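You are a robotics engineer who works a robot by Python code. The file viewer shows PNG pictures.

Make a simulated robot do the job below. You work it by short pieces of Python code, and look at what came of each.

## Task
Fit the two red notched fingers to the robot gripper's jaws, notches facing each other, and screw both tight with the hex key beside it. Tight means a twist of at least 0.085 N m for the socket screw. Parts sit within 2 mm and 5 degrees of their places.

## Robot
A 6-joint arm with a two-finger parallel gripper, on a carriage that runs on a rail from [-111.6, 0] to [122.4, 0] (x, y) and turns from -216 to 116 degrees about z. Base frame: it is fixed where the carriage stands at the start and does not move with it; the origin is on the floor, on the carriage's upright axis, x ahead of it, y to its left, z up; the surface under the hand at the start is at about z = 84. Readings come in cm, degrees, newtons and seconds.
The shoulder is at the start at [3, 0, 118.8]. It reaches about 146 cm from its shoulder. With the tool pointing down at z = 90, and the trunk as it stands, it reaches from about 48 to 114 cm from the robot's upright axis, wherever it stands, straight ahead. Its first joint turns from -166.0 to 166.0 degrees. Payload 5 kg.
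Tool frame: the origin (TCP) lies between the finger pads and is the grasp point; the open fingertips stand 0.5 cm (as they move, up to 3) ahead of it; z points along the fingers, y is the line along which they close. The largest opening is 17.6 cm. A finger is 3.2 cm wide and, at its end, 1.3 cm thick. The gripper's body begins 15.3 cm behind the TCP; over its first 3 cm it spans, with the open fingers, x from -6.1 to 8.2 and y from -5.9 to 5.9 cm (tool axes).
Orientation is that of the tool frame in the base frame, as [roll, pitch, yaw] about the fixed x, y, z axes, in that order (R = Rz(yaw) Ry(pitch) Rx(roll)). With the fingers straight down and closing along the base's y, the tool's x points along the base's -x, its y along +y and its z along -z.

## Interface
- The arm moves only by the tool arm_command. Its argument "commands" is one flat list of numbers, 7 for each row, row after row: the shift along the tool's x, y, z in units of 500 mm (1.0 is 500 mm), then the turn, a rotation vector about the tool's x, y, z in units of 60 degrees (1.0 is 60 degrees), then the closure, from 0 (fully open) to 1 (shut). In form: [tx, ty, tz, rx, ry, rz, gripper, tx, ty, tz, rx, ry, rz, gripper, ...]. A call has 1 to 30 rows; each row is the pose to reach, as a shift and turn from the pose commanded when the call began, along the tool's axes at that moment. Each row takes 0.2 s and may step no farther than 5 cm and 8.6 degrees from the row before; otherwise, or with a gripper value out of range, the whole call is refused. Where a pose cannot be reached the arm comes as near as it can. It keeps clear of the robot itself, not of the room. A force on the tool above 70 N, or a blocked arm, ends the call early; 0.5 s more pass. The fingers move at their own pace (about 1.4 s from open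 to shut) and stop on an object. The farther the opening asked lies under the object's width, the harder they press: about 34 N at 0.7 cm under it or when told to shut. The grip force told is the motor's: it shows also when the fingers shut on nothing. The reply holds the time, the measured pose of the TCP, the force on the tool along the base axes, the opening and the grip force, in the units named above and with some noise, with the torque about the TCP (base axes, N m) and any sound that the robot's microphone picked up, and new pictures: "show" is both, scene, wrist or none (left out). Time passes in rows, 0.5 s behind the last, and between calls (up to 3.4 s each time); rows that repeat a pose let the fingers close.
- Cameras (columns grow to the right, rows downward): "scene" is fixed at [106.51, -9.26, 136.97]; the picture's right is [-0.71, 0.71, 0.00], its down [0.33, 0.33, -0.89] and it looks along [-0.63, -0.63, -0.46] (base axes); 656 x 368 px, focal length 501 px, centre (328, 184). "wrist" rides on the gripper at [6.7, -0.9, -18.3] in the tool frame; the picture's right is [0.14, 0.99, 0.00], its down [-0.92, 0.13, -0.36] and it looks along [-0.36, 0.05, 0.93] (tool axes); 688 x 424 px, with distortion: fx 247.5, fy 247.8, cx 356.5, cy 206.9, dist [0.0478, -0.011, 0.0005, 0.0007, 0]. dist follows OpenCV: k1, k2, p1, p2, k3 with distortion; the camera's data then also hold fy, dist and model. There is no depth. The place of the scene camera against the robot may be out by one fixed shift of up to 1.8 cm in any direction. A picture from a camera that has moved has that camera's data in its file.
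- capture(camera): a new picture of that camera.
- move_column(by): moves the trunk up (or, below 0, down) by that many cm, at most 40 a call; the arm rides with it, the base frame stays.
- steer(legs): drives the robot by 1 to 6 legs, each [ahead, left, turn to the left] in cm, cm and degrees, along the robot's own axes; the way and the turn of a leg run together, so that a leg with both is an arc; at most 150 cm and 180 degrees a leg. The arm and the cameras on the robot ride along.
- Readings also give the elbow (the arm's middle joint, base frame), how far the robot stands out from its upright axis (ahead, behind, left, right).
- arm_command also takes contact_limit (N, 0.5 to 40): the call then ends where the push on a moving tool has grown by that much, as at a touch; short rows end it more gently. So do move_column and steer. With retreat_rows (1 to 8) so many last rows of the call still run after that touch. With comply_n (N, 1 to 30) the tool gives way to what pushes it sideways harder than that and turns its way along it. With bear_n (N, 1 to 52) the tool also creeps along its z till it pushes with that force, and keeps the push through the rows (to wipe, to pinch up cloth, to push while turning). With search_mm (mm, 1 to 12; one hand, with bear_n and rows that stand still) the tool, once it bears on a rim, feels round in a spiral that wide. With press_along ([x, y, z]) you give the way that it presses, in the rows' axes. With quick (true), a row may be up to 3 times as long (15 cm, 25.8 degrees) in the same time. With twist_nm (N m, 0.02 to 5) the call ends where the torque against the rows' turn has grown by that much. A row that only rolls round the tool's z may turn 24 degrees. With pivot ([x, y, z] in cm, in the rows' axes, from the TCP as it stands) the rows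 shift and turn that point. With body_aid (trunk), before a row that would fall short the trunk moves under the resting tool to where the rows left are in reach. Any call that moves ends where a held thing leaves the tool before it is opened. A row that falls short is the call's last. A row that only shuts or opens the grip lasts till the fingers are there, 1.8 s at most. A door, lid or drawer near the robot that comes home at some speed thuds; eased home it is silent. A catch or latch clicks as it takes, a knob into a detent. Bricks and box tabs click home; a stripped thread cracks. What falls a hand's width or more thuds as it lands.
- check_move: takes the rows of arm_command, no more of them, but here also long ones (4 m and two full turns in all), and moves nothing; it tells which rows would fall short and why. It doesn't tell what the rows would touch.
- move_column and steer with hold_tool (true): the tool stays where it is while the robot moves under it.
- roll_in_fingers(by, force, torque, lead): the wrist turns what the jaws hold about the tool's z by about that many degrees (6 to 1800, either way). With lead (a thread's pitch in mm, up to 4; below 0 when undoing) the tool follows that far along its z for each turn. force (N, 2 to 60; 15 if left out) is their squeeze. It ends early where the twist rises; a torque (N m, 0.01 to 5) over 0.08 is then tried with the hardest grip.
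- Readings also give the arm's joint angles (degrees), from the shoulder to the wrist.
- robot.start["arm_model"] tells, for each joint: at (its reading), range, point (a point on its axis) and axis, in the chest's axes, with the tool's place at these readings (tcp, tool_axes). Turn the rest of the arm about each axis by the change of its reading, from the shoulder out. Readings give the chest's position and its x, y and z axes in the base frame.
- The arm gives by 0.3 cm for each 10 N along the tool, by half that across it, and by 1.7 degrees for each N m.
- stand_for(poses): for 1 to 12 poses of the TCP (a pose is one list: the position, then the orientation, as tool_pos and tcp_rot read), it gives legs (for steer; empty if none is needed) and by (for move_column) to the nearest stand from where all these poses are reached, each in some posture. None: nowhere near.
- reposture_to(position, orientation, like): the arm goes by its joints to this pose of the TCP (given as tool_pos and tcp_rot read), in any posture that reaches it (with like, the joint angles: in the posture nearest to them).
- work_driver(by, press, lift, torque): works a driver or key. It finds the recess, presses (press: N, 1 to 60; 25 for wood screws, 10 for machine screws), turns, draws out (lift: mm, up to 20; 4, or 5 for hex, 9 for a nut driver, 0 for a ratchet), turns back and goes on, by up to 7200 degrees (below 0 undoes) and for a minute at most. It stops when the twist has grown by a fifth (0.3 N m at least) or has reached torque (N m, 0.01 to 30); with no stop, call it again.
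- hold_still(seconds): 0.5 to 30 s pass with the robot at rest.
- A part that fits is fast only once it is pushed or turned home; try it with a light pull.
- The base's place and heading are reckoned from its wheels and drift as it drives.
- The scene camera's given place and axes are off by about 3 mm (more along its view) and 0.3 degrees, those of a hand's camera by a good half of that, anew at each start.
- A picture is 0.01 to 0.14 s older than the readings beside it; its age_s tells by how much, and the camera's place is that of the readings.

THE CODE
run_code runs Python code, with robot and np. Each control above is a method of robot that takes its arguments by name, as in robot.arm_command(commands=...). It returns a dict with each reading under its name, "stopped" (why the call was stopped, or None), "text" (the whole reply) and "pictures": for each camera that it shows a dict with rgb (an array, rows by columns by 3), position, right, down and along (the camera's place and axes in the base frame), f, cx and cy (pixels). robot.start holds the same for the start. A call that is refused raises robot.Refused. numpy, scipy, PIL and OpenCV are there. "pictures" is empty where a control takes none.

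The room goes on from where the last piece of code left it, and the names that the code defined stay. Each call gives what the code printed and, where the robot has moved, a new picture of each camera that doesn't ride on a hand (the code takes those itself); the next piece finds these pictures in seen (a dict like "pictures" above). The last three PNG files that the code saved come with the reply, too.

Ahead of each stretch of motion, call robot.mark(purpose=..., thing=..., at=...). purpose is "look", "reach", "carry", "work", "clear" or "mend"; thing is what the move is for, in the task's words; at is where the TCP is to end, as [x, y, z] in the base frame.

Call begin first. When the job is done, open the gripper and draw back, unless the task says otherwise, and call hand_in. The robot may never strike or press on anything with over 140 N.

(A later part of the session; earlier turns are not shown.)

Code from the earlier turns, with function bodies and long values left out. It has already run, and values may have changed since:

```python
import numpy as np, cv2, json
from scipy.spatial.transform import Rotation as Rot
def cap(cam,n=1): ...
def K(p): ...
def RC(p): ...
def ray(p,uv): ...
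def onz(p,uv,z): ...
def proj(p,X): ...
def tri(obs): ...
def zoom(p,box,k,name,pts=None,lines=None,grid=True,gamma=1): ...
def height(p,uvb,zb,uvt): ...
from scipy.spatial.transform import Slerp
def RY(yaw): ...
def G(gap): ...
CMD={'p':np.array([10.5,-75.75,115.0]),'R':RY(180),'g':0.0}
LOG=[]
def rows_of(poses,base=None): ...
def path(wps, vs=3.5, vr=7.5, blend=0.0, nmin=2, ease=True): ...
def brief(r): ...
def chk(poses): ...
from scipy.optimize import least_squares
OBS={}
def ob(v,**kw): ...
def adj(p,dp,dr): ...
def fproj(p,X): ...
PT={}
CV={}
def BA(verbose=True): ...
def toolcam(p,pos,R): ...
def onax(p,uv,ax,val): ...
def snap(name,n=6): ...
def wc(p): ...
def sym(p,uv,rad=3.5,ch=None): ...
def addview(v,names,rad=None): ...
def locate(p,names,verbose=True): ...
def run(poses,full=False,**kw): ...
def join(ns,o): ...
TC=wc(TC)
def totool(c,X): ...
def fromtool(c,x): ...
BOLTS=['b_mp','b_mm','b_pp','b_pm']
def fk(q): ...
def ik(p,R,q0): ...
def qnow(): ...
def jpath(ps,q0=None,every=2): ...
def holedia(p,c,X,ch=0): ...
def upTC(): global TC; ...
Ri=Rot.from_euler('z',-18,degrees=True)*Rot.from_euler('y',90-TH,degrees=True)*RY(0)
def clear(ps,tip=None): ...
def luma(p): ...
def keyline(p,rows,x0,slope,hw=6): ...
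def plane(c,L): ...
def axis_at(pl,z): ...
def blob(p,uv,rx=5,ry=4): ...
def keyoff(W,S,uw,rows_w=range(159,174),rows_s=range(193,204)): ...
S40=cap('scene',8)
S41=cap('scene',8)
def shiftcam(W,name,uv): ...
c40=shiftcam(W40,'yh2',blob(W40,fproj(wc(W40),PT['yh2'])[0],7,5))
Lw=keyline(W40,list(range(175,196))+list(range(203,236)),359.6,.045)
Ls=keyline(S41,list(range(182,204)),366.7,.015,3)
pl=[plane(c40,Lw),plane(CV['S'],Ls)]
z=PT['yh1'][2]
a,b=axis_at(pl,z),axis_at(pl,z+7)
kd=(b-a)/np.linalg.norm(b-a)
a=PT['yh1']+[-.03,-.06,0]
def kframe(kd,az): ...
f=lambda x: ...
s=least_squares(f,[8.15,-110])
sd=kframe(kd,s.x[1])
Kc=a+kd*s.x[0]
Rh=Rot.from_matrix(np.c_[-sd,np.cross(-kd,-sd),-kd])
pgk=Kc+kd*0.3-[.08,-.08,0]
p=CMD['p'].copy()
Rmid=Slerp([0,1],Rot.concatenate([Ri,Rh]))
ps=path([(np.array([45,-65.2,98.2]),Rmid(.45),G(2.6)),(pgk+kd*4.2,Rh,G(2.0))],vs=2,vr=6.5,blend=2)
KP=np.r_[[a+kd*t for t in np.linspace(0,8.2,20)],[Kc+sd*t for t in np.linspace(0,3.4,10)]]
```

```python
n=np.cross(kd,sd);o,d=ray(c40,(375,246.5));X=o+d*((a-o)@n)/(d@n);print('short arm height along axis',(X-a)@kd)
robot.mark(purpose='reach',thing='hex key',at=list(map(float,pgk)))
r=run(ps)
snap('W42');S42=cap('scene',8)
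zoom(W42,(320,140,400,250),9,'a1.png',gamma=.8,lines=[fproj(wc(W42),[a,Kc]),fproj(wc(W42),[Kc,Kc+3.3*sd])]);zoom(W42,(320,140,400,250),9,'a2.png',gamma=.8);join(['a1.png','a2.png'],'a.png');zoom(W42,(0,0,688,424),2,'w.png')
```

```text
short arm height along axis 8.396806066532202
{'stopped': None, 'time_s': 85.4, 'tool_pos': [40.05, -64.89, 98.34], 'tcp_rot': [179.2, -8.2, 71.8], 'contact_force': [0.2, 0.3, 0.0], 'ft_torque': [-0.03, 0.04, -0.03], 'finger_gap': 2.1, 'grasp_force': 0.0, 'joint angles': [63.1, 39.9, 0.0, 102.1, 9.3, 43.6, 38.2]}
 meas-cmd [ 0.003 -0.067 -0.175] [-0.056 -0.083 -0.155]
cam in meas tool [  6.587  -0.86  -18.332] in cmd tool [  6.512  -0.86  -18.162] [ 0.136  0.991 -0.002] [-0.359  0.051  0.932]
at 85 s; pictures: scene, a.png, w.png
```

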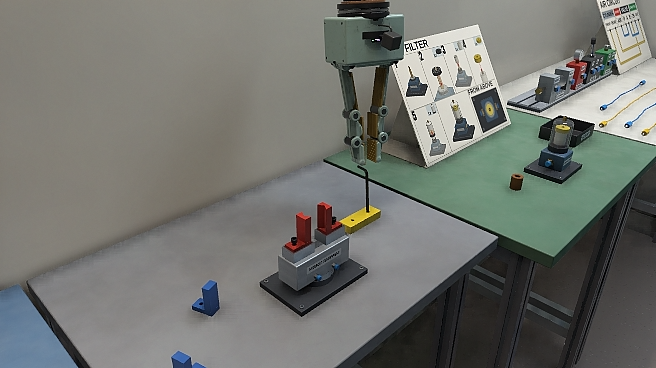

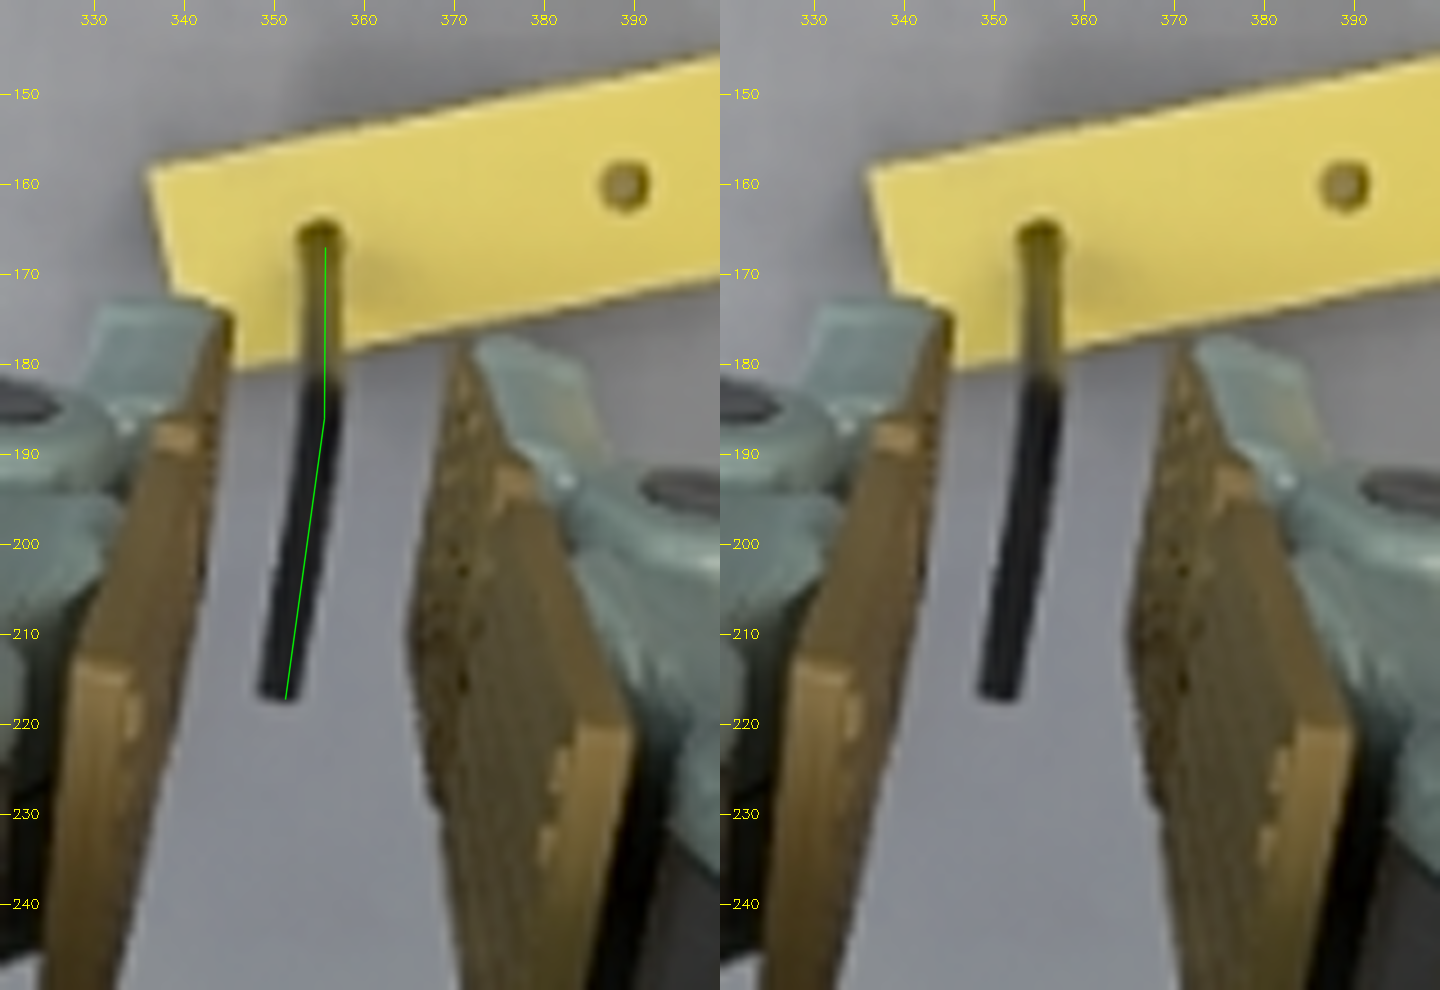

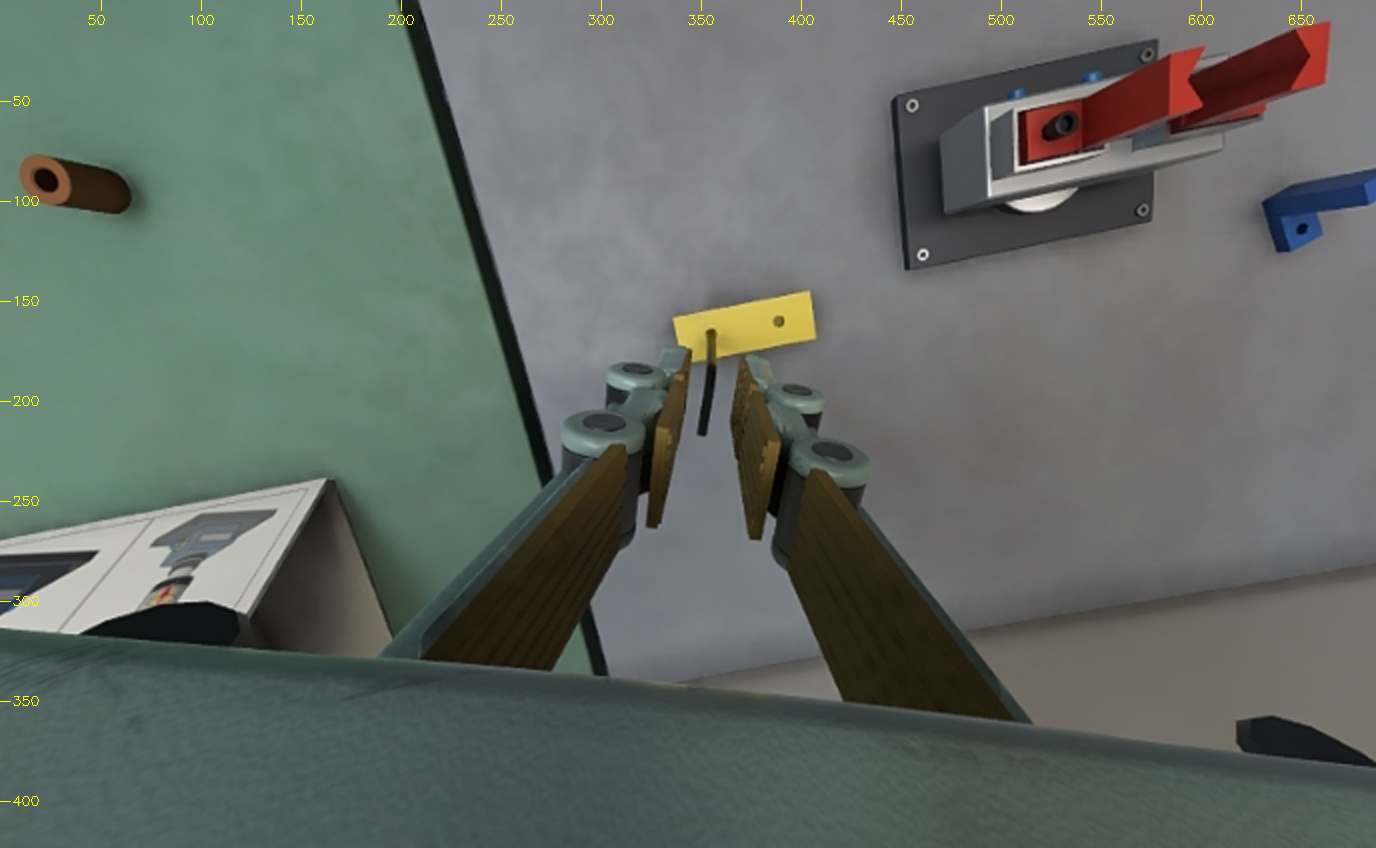

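```python
addview('W42',BOLTS+['yh2']);u=sym(W42,(532.5,61),5)[0];print(u)
zoom(W42,(505,40,555,85),14,'b.png',gamma=.6)
BA(['yh1','yh2','SB','SA','hA','hB']);upTC();c=CV['W42']
Kc=a+kd*8.4
print('hole',totool(c,a),'corner',totool(c,Kc),'end',totool(c,Kc+3.3*sd))
ec=totool(c,Kc)
print('seen y',onax(TC,(355.3,186),2,ec[2]),onax(TC,(350.3,217.3),2,ec[2]),onax(TC,(355.3,167),2,ec[2]+8.4))
p0=CMD['p'].copy();d=Rh.apply([ec[0]*.7,ec[1]*.7,ec[2]-.4])
r=run([(p0+d*f,Rh,G(2.0)) for f in(.2,.55,.85,.96,1)])
snap('W43');S43=cap('scene',8);c=locate(W43,BOLTS+['yh2']);print('hole',totool(c,a),'corner',totool(c,Kc))
zoom(W43,(320,140,400,250),9,'a1.png',gamma=.8,lines=[fproj(TC,[[0,0,8.8],[0,0,.4]]),fproj(TC,[[0,0,.4],[-3.3,0,.4]])]);zoom(S43,(335,150,395,225),14,'a2.png',gamma=.8,lines=[fproj(CV['S'],[fromtool(c,[0,0,z]) for z in(0,9)])]);join(['a1.png','a2.png'],'a.png')
```

```text
b_mp [456.506  51.763] [455.762  52.278] 0.045
b_mm [461.782 126.576] [461.022 126.948] 0.059
b_pp [574.362  26.222] [573.903  26.448] 0.242
b_pm [571.874 104.275] [571.309 104.42 ] 0.056
yh2 [389.598 159.924] [389.061 160.273] 0.139
[534.382  60.405]
cost 63.39255278539791 wrist [ 0.117 -0.025 -0.314  0.003  0.002 -0.018] +- [0.028 0.036 0.049 0.05  0.046 0.046] scene [ 0.073  1.109  0.243 -0.108  0.167 -0.418]
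yh1 [ 40.875 -63.122  85.586] +- [0.026 0.021 0.048] maxres 0.3
yh2 [ 45.274 -63.117  85.591] +- [0.021 0.019 0.046] maxres 0.3
hA [ 65.769 -56.551  92.206] +- [0.037 0.034 0.072] maxres 0.14
hB [ 57.369 -56.578  92.201] +- [0.048 0.033 0.103] maxres 0.26
SA [ 65.739 -56.554  94.126] +- [0.028 0.027 0.092] maxres 0.12
SB [ 57.379 -56.598  94.105] +- [0.056 0.049 0.112] maxres 0.14
TC [  6.874  -0.84  -18.534]
hole [ 0.136 -0.06  12.966] corner [ 0.134 -0.043  4.566] end [-3.166 -0.033  4.567]
seen y [ 0.113 -0.013  4.566] [-3.232 -0.065  4.566] [ 0.159 -0.058 12.966]
{'stopped': None, 'time_s': 86.7, 'tool_pos': [40.31, -64.25, 94.35], 'tcp_rot': [179.4, -8.2, 71.7], 'contact_force': [-0.2, 0.5, 0.5], 'ft_torque': [0.02, 0.01, -0.01], 'finger_gap': 2.1, 'grasp_force': 0.1, 'joint angles': [62.7, 42.4, 0.0, 103.6, 10.0, 39.8, 37.7]}
 meas-cmd [ 0.03  -0.075 -0.055] [ 0.005  0.105 -0.227]
cam in meas tool [  6.643  -0.941 -18.31 ] in cmd tool [  6.587  -0.84  -18.262] [0.134 0.991 0.001] [-0.361  0.048  0.931]
skip b_pp [-0.364  0.148] 0.35487560502862053
loc [ 0.124 -0.071  0.058 -0.008 -0.092 -0.011] res 0.13016032470869732
hole [-0.02  -0.024  8.828] corner [-0.037 -0.041  0.428]
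at 87 s; pictures: scene, b.png, a.png
```

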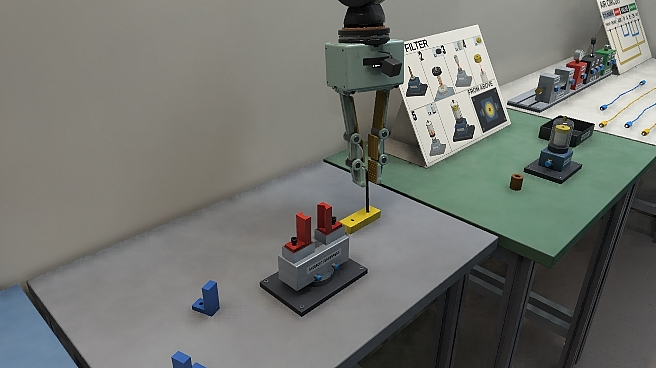

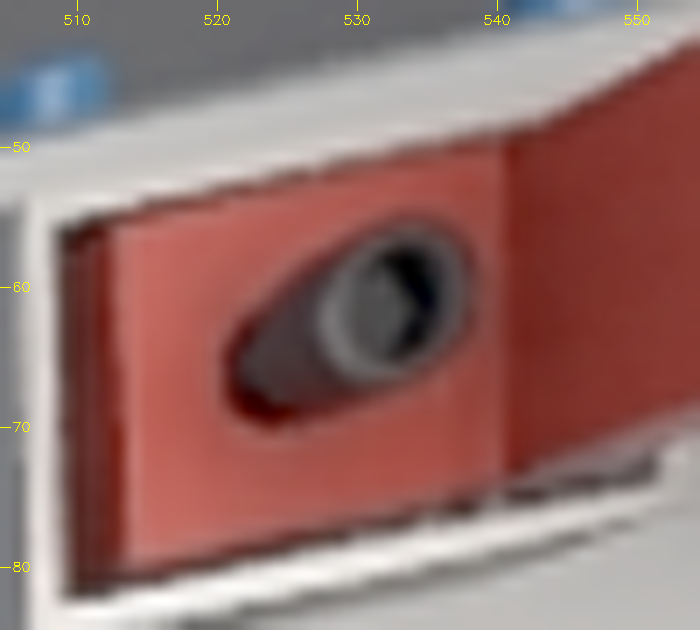

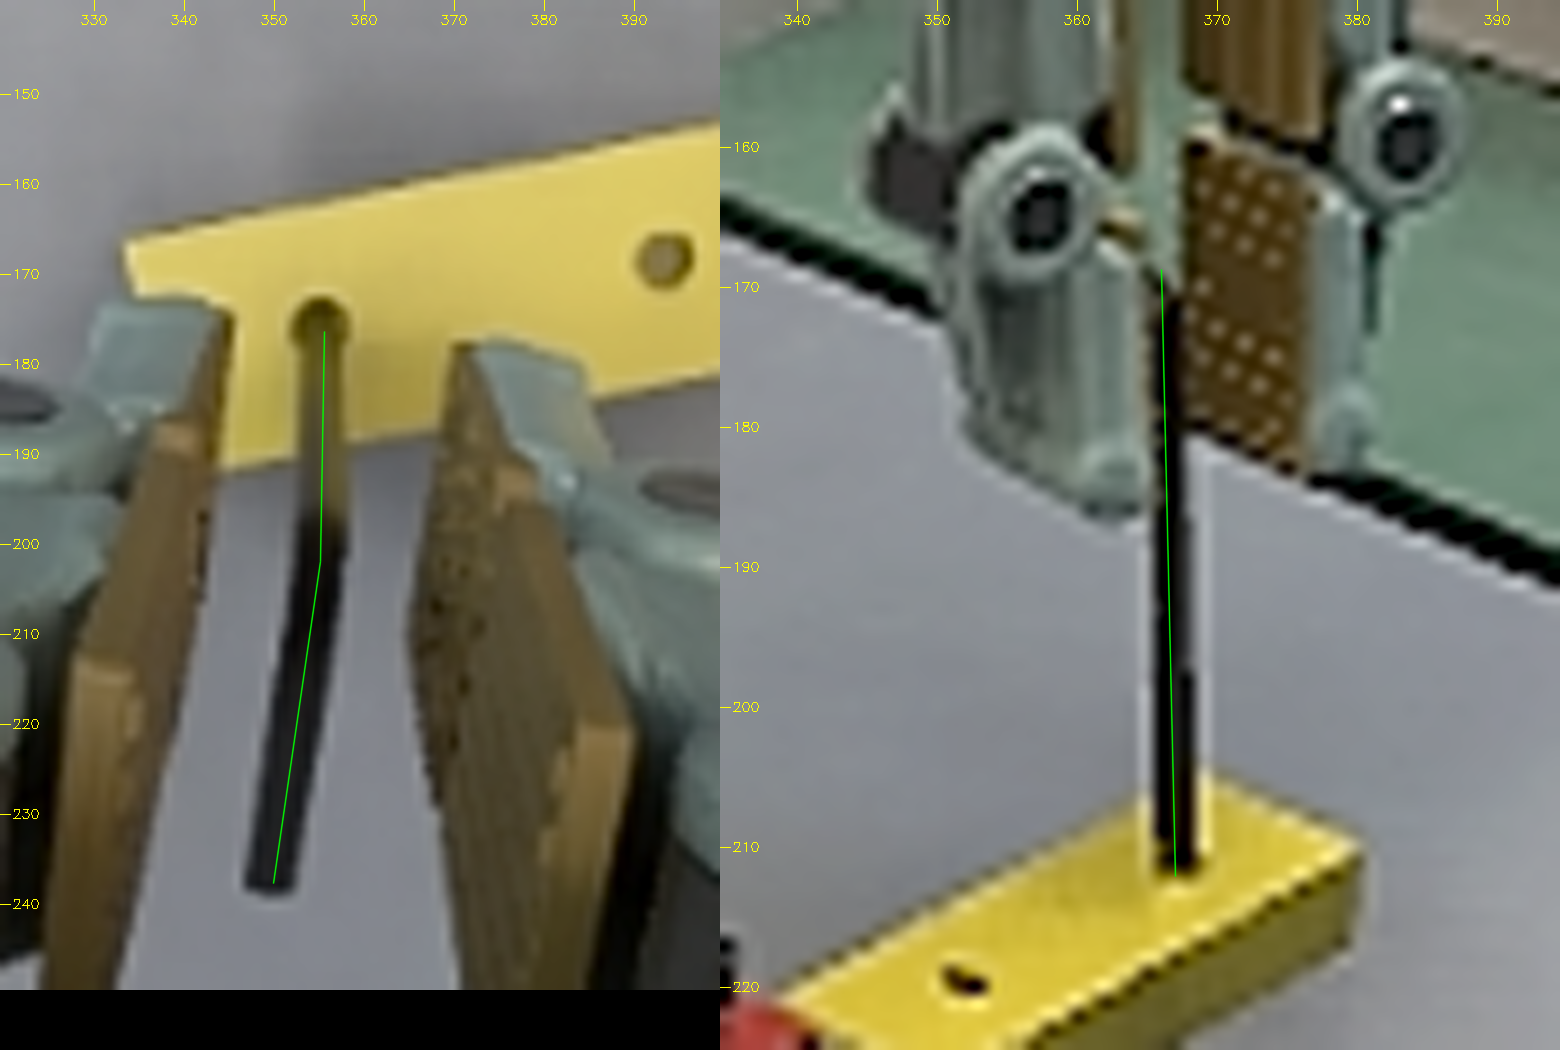

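```python
p=CMD['p'].copy();P_re=p.copy()
r=run([(p,Rh,1.0)]*2)
snap('W44')
robot.mark(purpose='carry',thing='hex key',at=list(map(float,PT['SB']+[0,0,10.2])))
r=run([(p+kd*d,Rh,1.0) for d in(.3,.8,1.6,3)])
snap('W45');S45=cap('scene',8);c=locate(W45,BOLTS+['yh2']);print(blob(S45,(367.2,211.3),3,2),blob(S45,(352,219.6),3,2),OBS['yh1']['S'],OBS['yh2']['S'])
zoom(W45,(320,140,400,250),9,'a1.png',gamma=.8,pts=fproj(TC,[[0,0,9.6],[0,0,.4],[-3.3,0,.4]]));zoom(S45,(335,140,395,215),14,'a2.png',gamma=.8,pts=fproj(CV['S'],[fromtool(c,[0,0,z]) for z in(3,6,9.6)]));join(['a1.png','a2.png'],'a.png')
```

```text
{'stopped': None, 'time_s': 87.6, 'tool_pos': [40.26, -64.3, 94.36], 'tcp_rot': [179.3, -8.1, 72.0], 'contact_force': [0.6, -0.8, 0.7], 'ft_torque': [-0.05, 0.02, -0.03], 'finger_gap': 0.49, 'grasp_force': 30.3, 'joint angles': [62.7, 42.3, 0.0, 103.6, 9.8, 39.7, 37.4]}
 meas-cmd [-0.02  -0.125 -0.045] [-0.121  0.042  0.059]
cam in meas tool [  6.599  -0.876 -18.244] in cmd tool [  6.508  -0.86  -18.203] [0.14 0.99 0.  ] [-0.361  0.051  0.931]
{'stopped': None, 'time_s': 88.9, 'tool_pos': [40.07, -64.54, 97.33], 'tcp_rot': [179.3, -8.2, 72.0], 'contact_force': [0.3, -0.5, -0.4], 'ft_torque': [0.02, 0.01, -0.03], 'finger_gap': 0.49, 'grasp_force': 30.9, 'joint angles': [63.0, 40.5, 0.0, 102.7, 9.3, 42.5, 37.9]}
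 meas-cmd [-0.042  0.032 -0.044] [-0.026  0.011  0.059]
cam in meas tool [  6.568  -0.808 -18.15 ] in cmd tool [  6.586  -0.862 -18.102] [0.141 0.99  0.001] [-0.359  0.05   0.932]
loc [ 0.03   0.063 -0.014  0.001  0.001  0.072] res 0.13572919556168017
[367.253 211.424] [351.899 219.651] [367.177 211.456] [351.96 219.63]
at 89 s; pictures: scene, a.png
```

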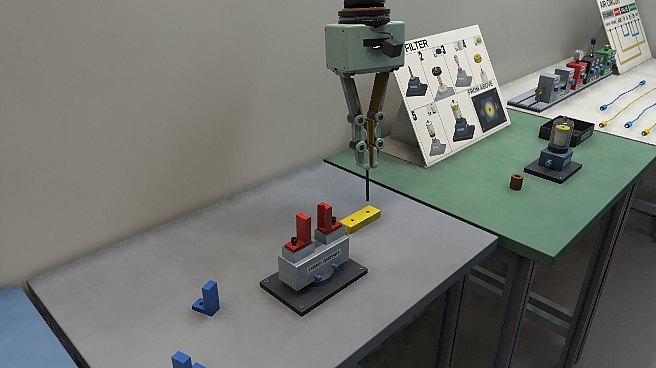

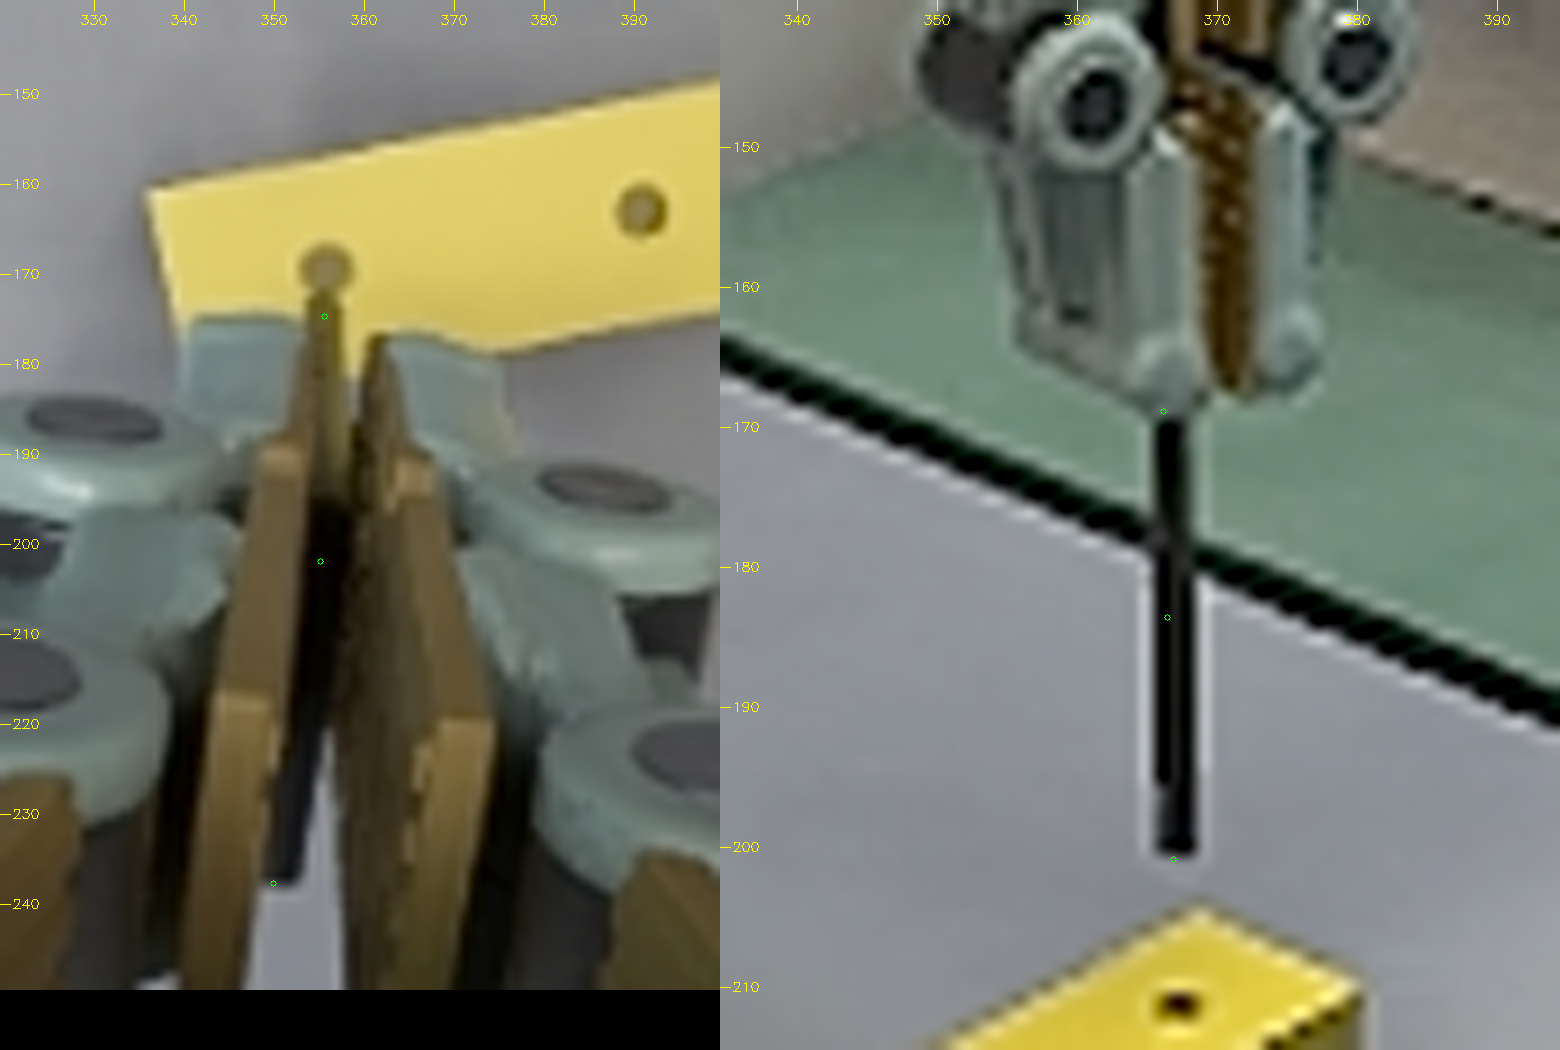

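```python
KT=np.array([0.03,0,9.45]);Rd=RY(135)
pD=PT['SB']-Rd.apply(KT)-[.08,-.1,0]
ps=path([((44,-62.5,103),Slerp([0,1],Rot.concatenate([Rh,Rd]))(.4),1.0),(pD+[-1,-.3,2.6],Rd,1.0),(pD+[0,0,1.3],Rd,1.0)],vs=2.5,vr=7,blend=1)+[(pD+[0,0,1.0],Rd,1.0)]
r=run(ps)
snap('W46');S46=cap('scene',8);addview('W46',BOLTS+['yh1','yh2']);c=wc(W46)
zoom(W46,(0,0,688,424),2,'w.png')
zoom(W46,(335,150,380,195),18,'a1.png',gamma=.6);zoom(S46,(310,180,355,230),18,'a2.png',gamma=.7);join(['a1.png','a2.png'],'a.png')
```

```text
{'stopped': None, 'time_s': 92.0, 'tool_pos': [57.24, -56.52, 104.37], 'tcp_rot': [180.0, 0.1, 134.7], 'contact_force': [0.8, 0.1, 0.5], 'ft_torque': [-0.01, -0.05, -0.02], 'finger_gap': 0.49, 'grasp_force': 30.5, 'joint angles': [46.2, 36.6, 0.0, 99.1, 0.0, 44.3, -0.9]}
 meas-cmd [-0.08  -0.001 -0.185] [-0.071 -0.071 -0.3  ]
cam in meas tool [  6.434  -0.875 -18.221] in cmd tool [  6.526  -0.898 -18.025] [ 0.134  0.991 -0.001] [-0.36   0.05   0.932]
b_mp [367.881 126.45 ] [368.308 126.737] 0.148
b_mm [323.529 161.947] [324.009 162.317] 0.38
b_pp [417.668 196.355] [418.018 196.639] 0.485
b_pm [375.098 225.209] [375.167 223.615] 1.695
yh1 [242.351  89.804] [243.029  90.221] 0.189
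yh2 [266.169 117.955] [266.908 118.309] 0.19
at 92 s; pictures: scene, w.png, a.png
```

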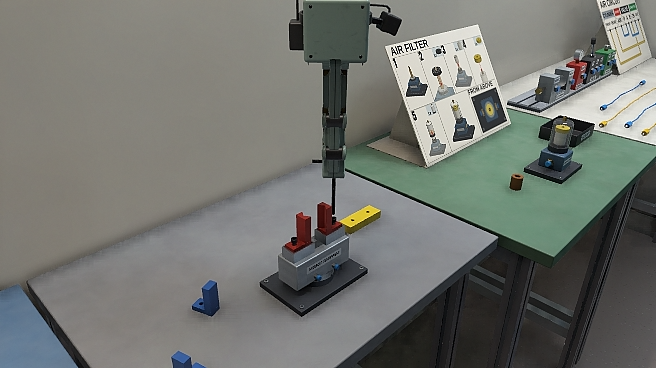

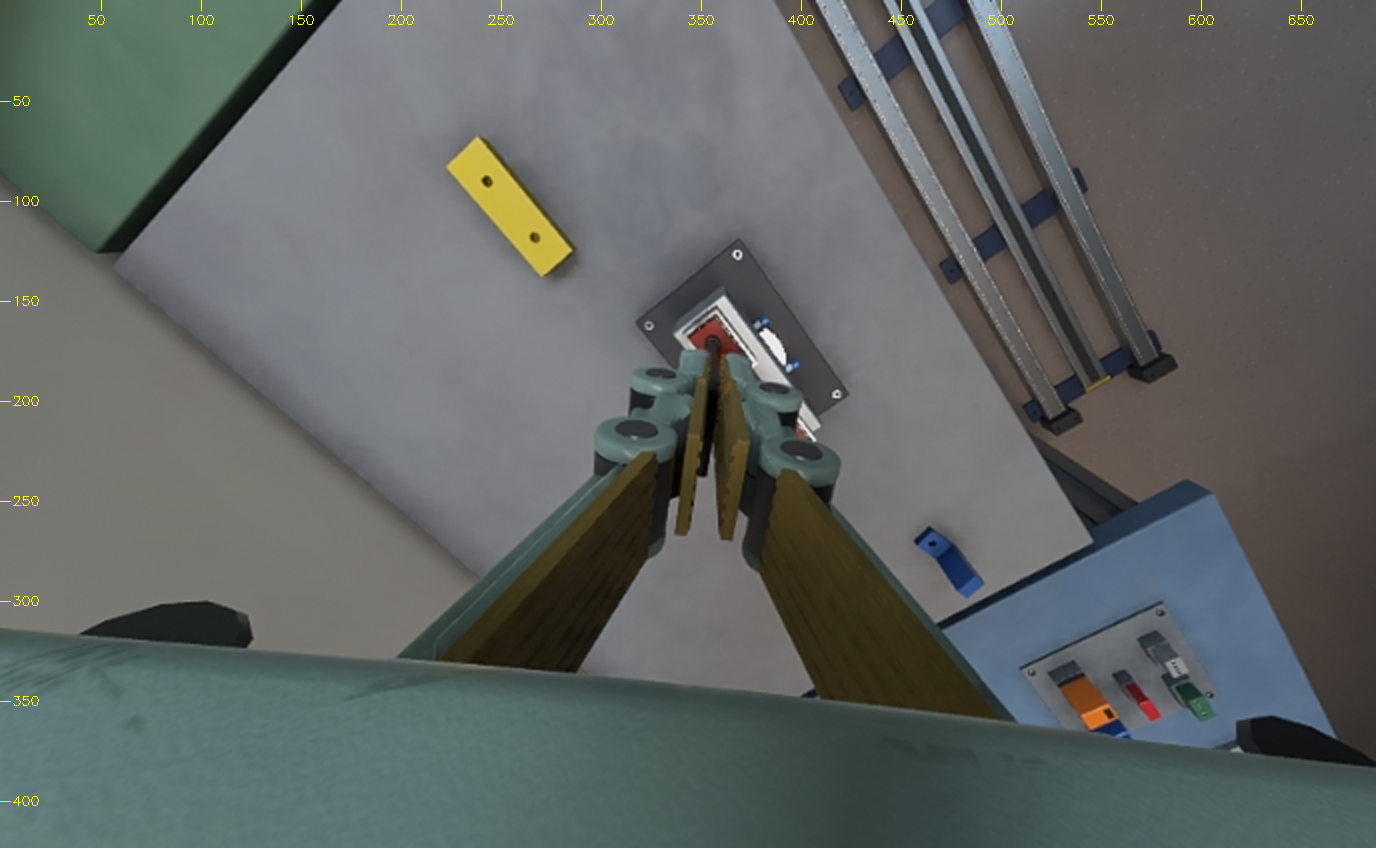

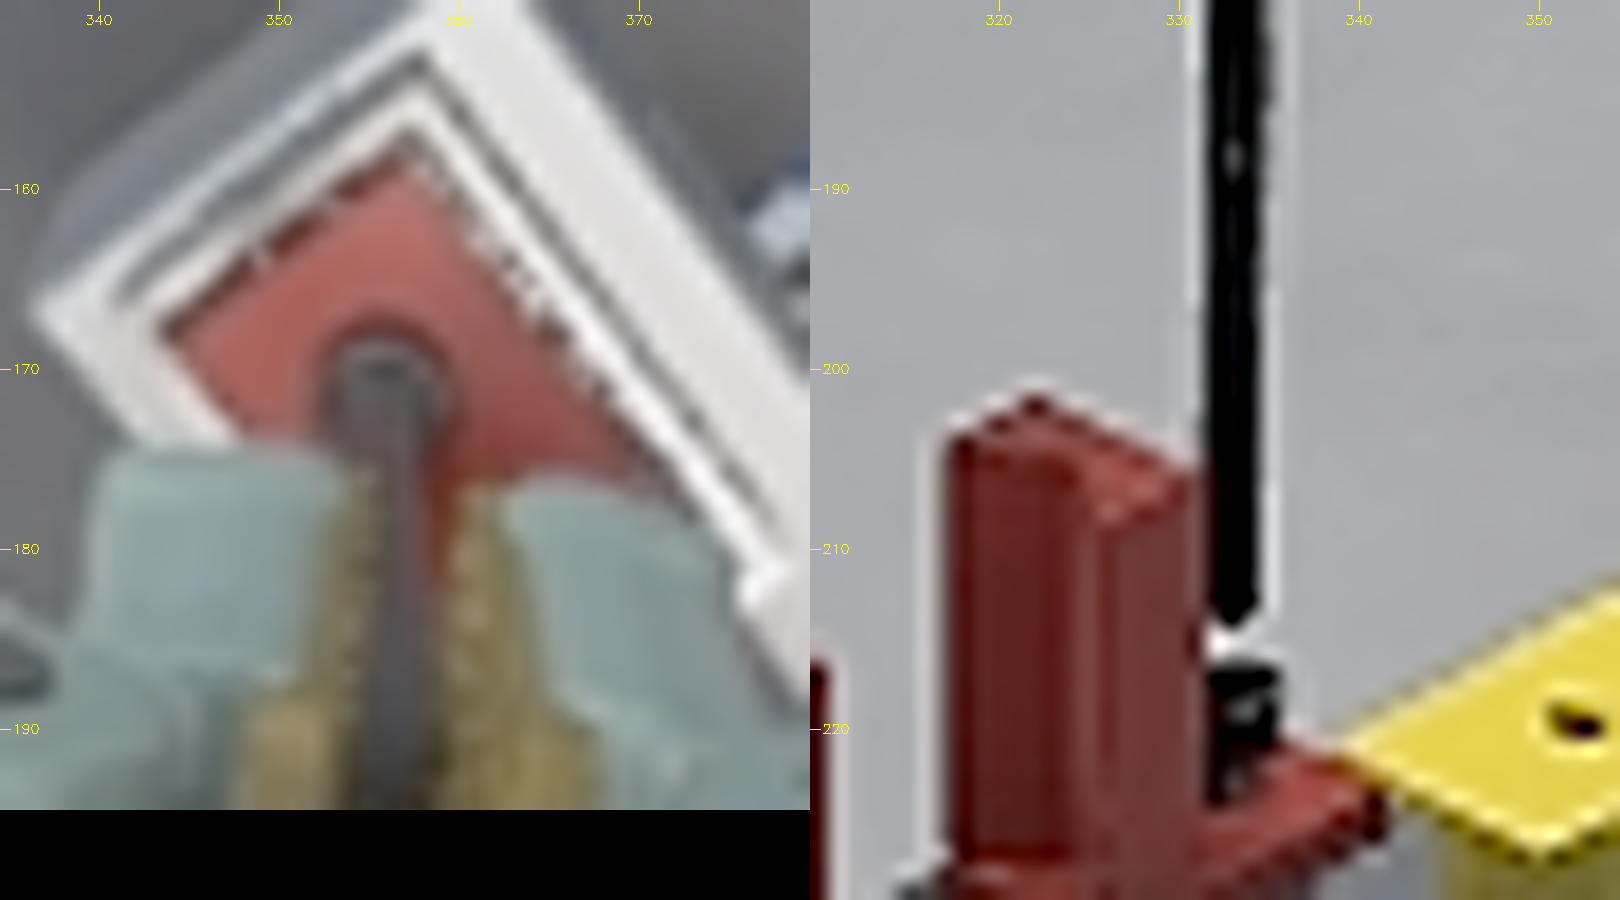

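```python
BA(['SB','hB']);c=CV['W46'];t=fromtool(c,KT);print('model',t-PT['SB'])
Ls=keyline(S46,list(range(180,186))+list(range(190,203)),333.2,-.01,3);n,d=plane(CV['S'],Ls);print('scene lateral',d-n@(PT['SB']+[0,0,4]),n,'lean',np.degrees(n[2]))
print('wrist head',totool(c,onz(c,(355.9,171.6),PT['SB'][2])))
if np.linalg.norm((t-PT['SB'])[:2])<.13:
    robot.mark(purpose='work',thing='second socket screw, with the hex key',at=list(map(float,CMD['p']+[0,0,-1.7])))
    r=robot.work_driver(by=3000,press=10,lift=5,torque=0.15);LOG.append(r);print(r['text'])
    CMD.update(p=np.array(r['tool_pos']),R=Rot.from_euler('xyz',r['tcp_rot'],degrees=True))
    snap('W47');S47=cap('scene',8)
    zoom(W47,(325,150,385,250),9,'a1.png',gamma=.6,pts=fproj(TC,[KT,[0,0,.4],[-3.3,0,.4]]));zoom(S47,(310,180,355,240),16,'a2.png',gamma=.7);join(['a1.png','a2.png'],'a.png')
```

```text
cost 64.86037338926961 wrist [ 0.119 -0.023 -0.316  0.011 -0.008 -0.021] +- [0.028 0.036 0.049 0.05  0.045 0.046] scene [ 0.075  1.094  0.245 -0.119  0.165 -0.418]
hB [ 57.372 -56.577  92.201] +- [0.048 0.033 0.103] maxres 0.26
SB [ 57.38  -56.598  94.104] +- [0.056 0.049 0.113] maxres 0.13
model [ 0.055 -0.053  0.798]
 line rms 0.06 w 3.18
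scene lateral -0.007810096059273519 [ 0.693 -0.721  0.005] lean 0.2635973742287433
wrist head [ 0.207  0.02  10.248]
time_s: 150.9
tool_pos: [57.11, -56.4, 103.77]
tcp_rot: [179.6, 1.0, -2.4]
contact_force: [0.7, -0.3, 1.3]
ft_torque: [0.0, 0.01, 0.02]
finger_gap: 0.49
grasp_force: 31.0
joint angles: [45.7, 37.1, 0.0, 99.3, -1.4, 44.1, 137.7]
elbow: [32.67, -30.57, 168.04]
trunk travel left (down, up): [-15.5, 19.5]
robot x, y, heading: [-0.06, -0.29, 0.3]
stands out: [145.4, 134.6, 35.9, 63.4]
chest position: [-0.04, 0.02, 118.72]
chest axes: [[1.0, 0.0, 0.0001], [0.0, 1.0, -0.0001], [-0.0001, 0.0001, 1.0]]
turned: 785.0
cam in meas tool [  6.86   -0.824 -18.219] in cmd tool [  6.86   -0.824 -18.219] [ 0.138  0.99  -0.001] [-0.36   0.051  0.932]
at 151 s; pictures: scene, a.png
```

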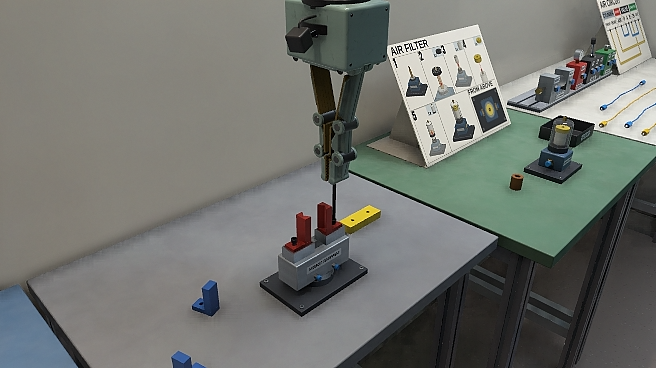

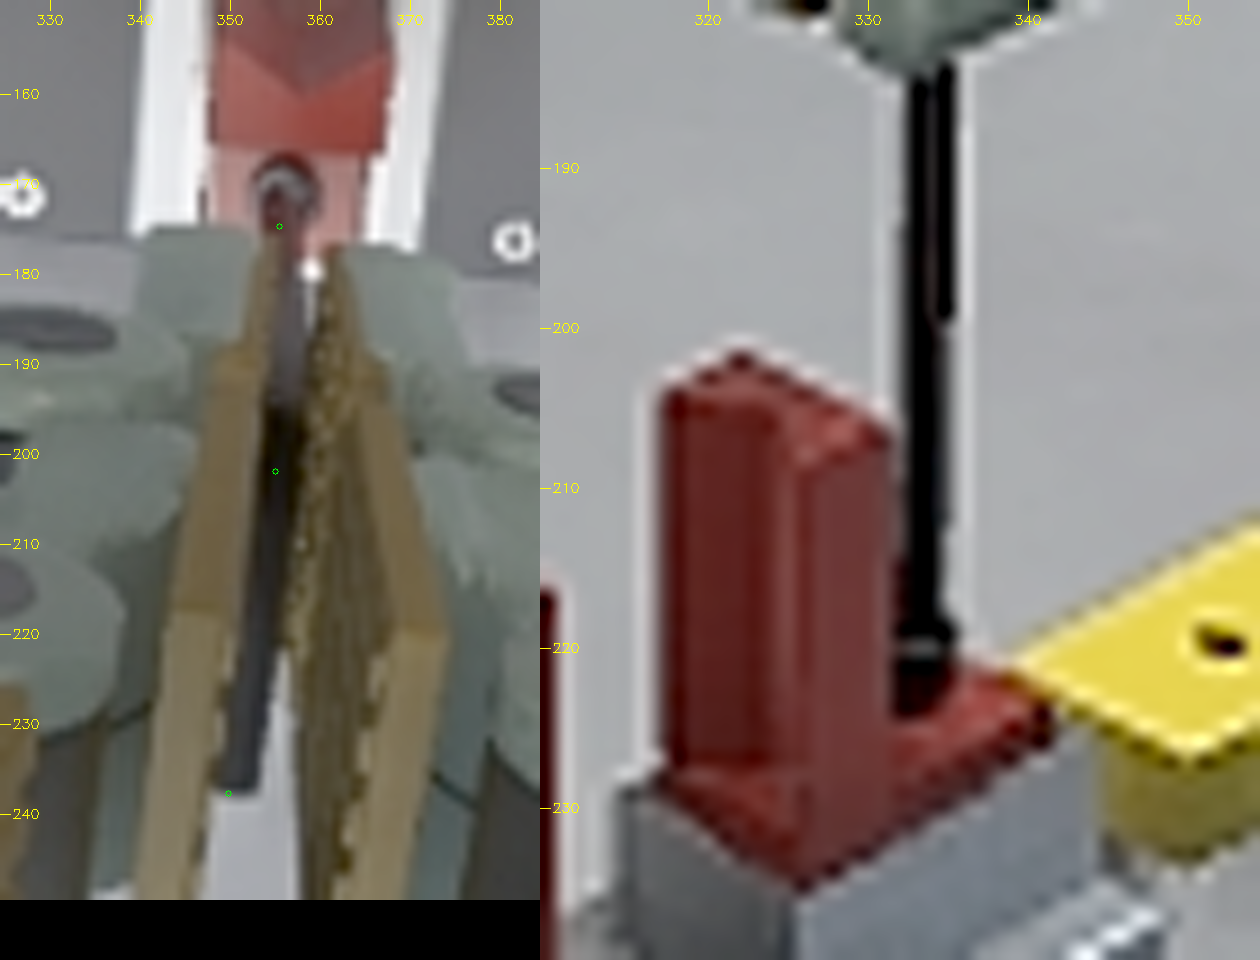

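```python
def keyinhand(W,S,rows,x0,slope,marks=BOLTS+['yh1','yh2']):
    c=locate(W,marks);Ls=keyline(S,list(rows),x0,slope,3);n,d=plane(CV['S'],Ls)
    o=fromtool(c,[0,0,0]);ex=fromtool(c,[1,0,0])-o
    print('n.ex',n@ex,'key x at z=3,9.45:',[(d-n@fromtool(c,[0,0,z]))/(n@ex) for z in(3,9.45)],'tcp',o,'tip',fromtool(c,KT))
    return c
c=keyinhand(W47,S47,range(186,204),333.9,-.02,BOLTS+['SA'])
c0=keyinhand(W46,S46,list(range(180,186))+list(range(190,203)),333.2,-.01)
print(height(CV['S'],fproj(CV['S'],PT['hB'])[0],PT['hB'][2],(332.9,218.8)))
```

```text
skip SA [0.842 0.376] 1.1738437963216375
loc [-0.058 -0.06   0.015  0.029 -0.041 -0.021] res 0.09284453562705153
 line rms 0.05 w 3.26
n.ex 0.7197262963249788 key x at z=3,9.45: [np.float64(0.06919782974978252), np.float64(0.2114489329552832)] tcp [ 57.277 -56.469 103.707] tip [ 57.138 -56.527  94.258]
skip b_mm [0.423 0.338] 0.379992559974344
skip b_pp [0.3   0.248] 0.48536063622330594
skip b_pm [ 0.021 -1.625] 1.6951970992108345
loc [-0.047 -0.019 -0.03   0.021 -0.037 -0.006] res 0.08730863823035406
 line rms 0.06 w 3.18
n.ex -0.9998760528195995 key x at z=3,9.45: [np.float64(0.1227844825833028), np.float64(0.0974441782621615)] tcp [ 57.443 -56.673 104.361] tip [ 57.429 -56.654  94.911]
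[ 57.358 -56.563  93.833]
at 151 s; pictures: none, as the robot has not moved
```

```python
def tipmove(T1,R1,KT,n=None,vr=8.0):
    T0=CMD['p']+CMD['R'].apply(KT);ang=np.degrees((CMD['R'].inv()*R1).magnitude())
    n=n or max(3,int(np.ceil(ang/vr)));sl=Slerp([0,1],Rot.concatenate([CMD['R'],R1]));out=[]
    for i in range(1,n+1):
        f=i/n;T=T0+(T1-T0)*f;T[2]=T0[2]+(T1[2]-T0[2])*(min(1,3*f) if T1[2]>T0[2] else f);out.append((T-sl(f).apply(KT),sl(f),1.0))
    return out
KT=np.array([0.19,0,9.45]);Rd=RY(117.6)
H=np.array([57.375,-56.585,93.83])
r=run(tipmove(H+[-.1,.1,.65],Rd,KT))
snap('W48');S48=cap('scene',8)
c=keyinhand(W48,S48,list(range(183,189))+list(range(193,204)),333.2,-.01);print(fromtool(c,KT)-H)
zoom(W48,(335,150,380,195),18,'a1.png',gamma=.6);zoom(S48,(310,180,355,230),18,'a2.png',gamma=.7);join(['a1.png','a2.png'],'a.png')
```

```text
{'stopped': None, 'time_s': 154.4, 'tool_pos': [57.63, -56.66, 103.87], 'tcp_rot': [-179.8, -0.2, 117.7], 'contact_force': [0.4, 0.3, -0.6], 'ft_torque': [-0.02, -0.01, -0.02], 'finger_gap': 0.49, 'grasp_force': 30.4, 'joint angles': [46.1, 37.2, 0.0, 98.7, -0.2, 44.4, 16.4]}
 meas-cmd [ 0.267 -0.007 -0.06 ] [0.084 0.27  0.1  ]
cam in meas tool [  6.583  -1.079 -18.153] in cmd tool [  6.388  -0.794 -18.12 ] [0.141 0.99  0.004] [-0.354  0.047  0.934]
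loc [ 0.084  0.028 -0.011 -0.003  0.033  0.052] res 0.6227870705077976
 line rms 0.02 w 2.9
n.ex -0.9568973886720729 key x at z=3,9.45: [np.float64(0.14030641955869522), np.float64(0.2104213429965408)] tcp [ 57.625 -56.799 103.785] tip [ 57.48  -56.607  94.336]
[ 0.105 -0.022  0.506]
at 154 s; pictures: scene, a.png
```

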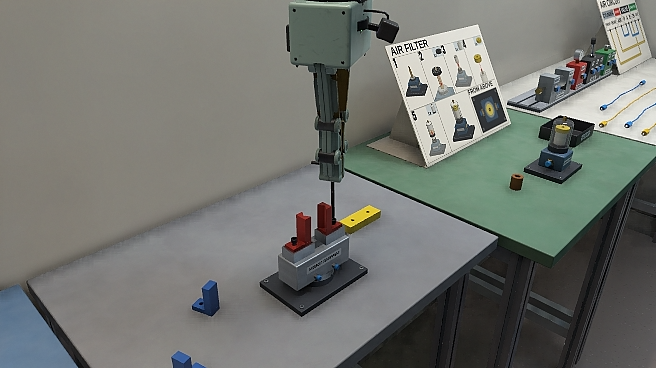

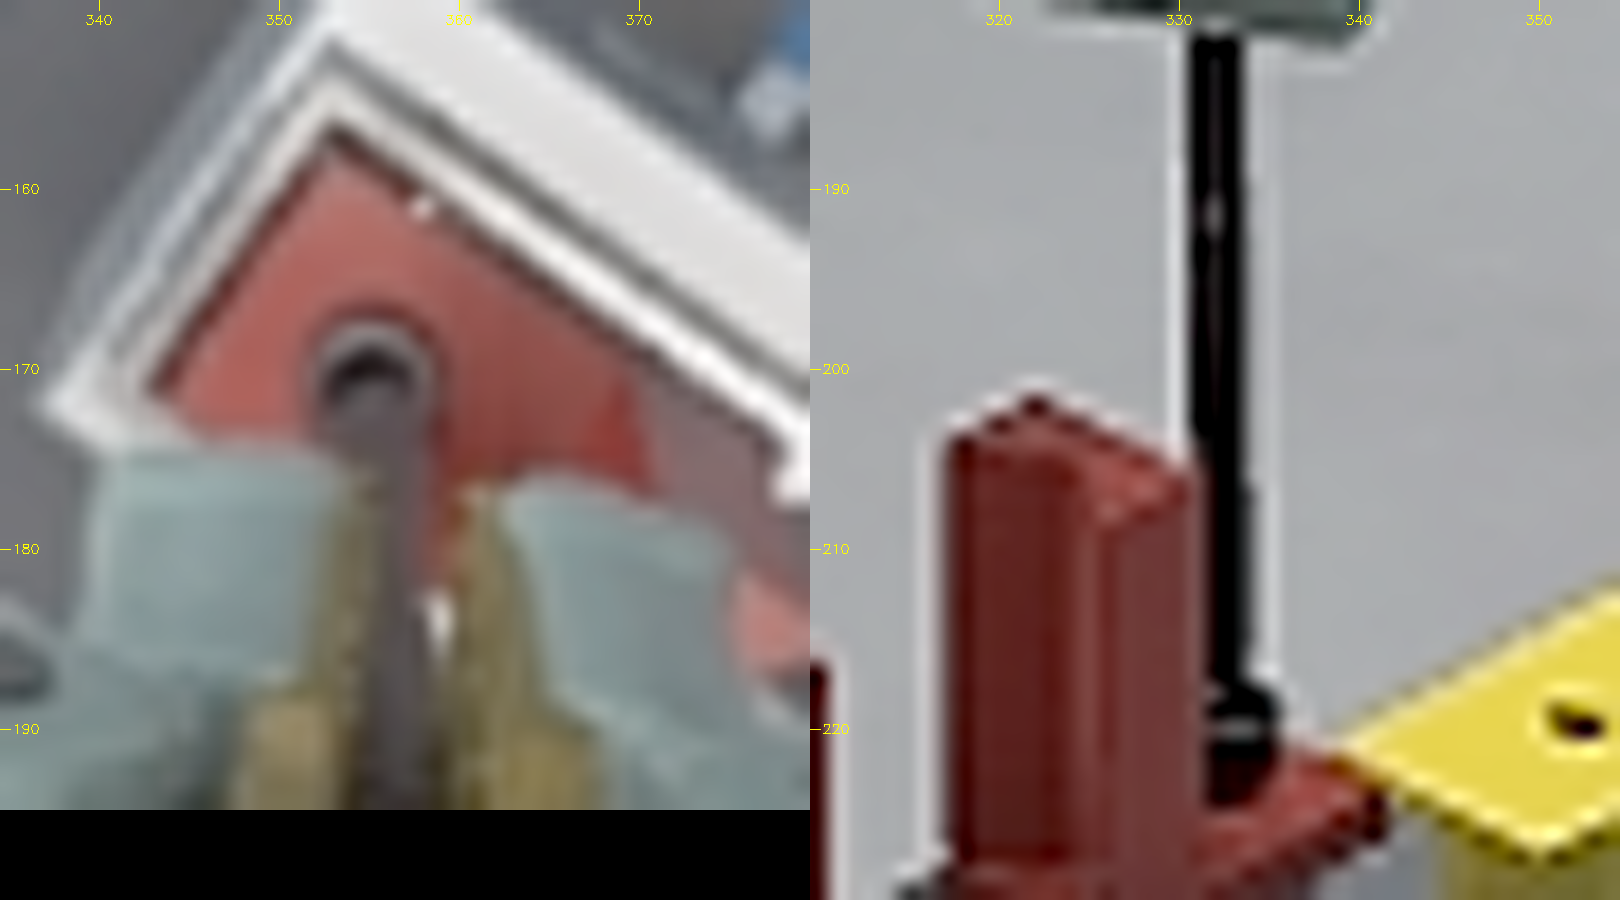

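```python
def drive(name,box,by=3000,torque=0.15,press=10):
    global r
    r=robot.work_driver(by=by,press=press,lift=5,torque=torque);LOG.append(r)
    print('\n'.join(l for l in r['text'].split('\n') if not l.startswith(('elbow','trunk','robot x','stands','chest'))));print('stopped:',r['stopped'])
    CMD.update(p=np.array(r['tool_pos']),R=Rot.from_euler('xyz',r['tcp_rot'],degrees=True))
    W=snap('W'+name);S=cap('scene',8);globals()['S'+name]=S
    zoom(W,(325,150,385,250),9,'a1.png',gamma=.6,pts=fproj(TC,[KT,[0,0,.4],[-3.3,0,.4]]));zoom(S,box,16,'a2.png',gamma=.7);join(['a1.png','a2.png'],'a.png')
drive('49',(310,180,355,240))
```

```text
time_s: 210.7
tool_pos: [57.06, -56.39, 103.86]
tcp_rot: [179.4, 1.3, 0.2]
contact_force: [-0.8, 0.4, 0.5]
ft_torque: [-0.02, -0.03, 0.01]
finger_gap: 0.49
grasp_force: 30.2
joint angles: [45.7, 37.0, 0.0, 99.3, -1.8, 44.2, 135.4]
turned: 604.0
stopped: None
cam in meas tool [  6.732  -0.864 -18.217] in cmd tool [  6.732  -0.864 -18.217] [0.14  0.99  0.003] [-0.359  0.048  0.932]
at 211 s; pictures: scene, a.png
```

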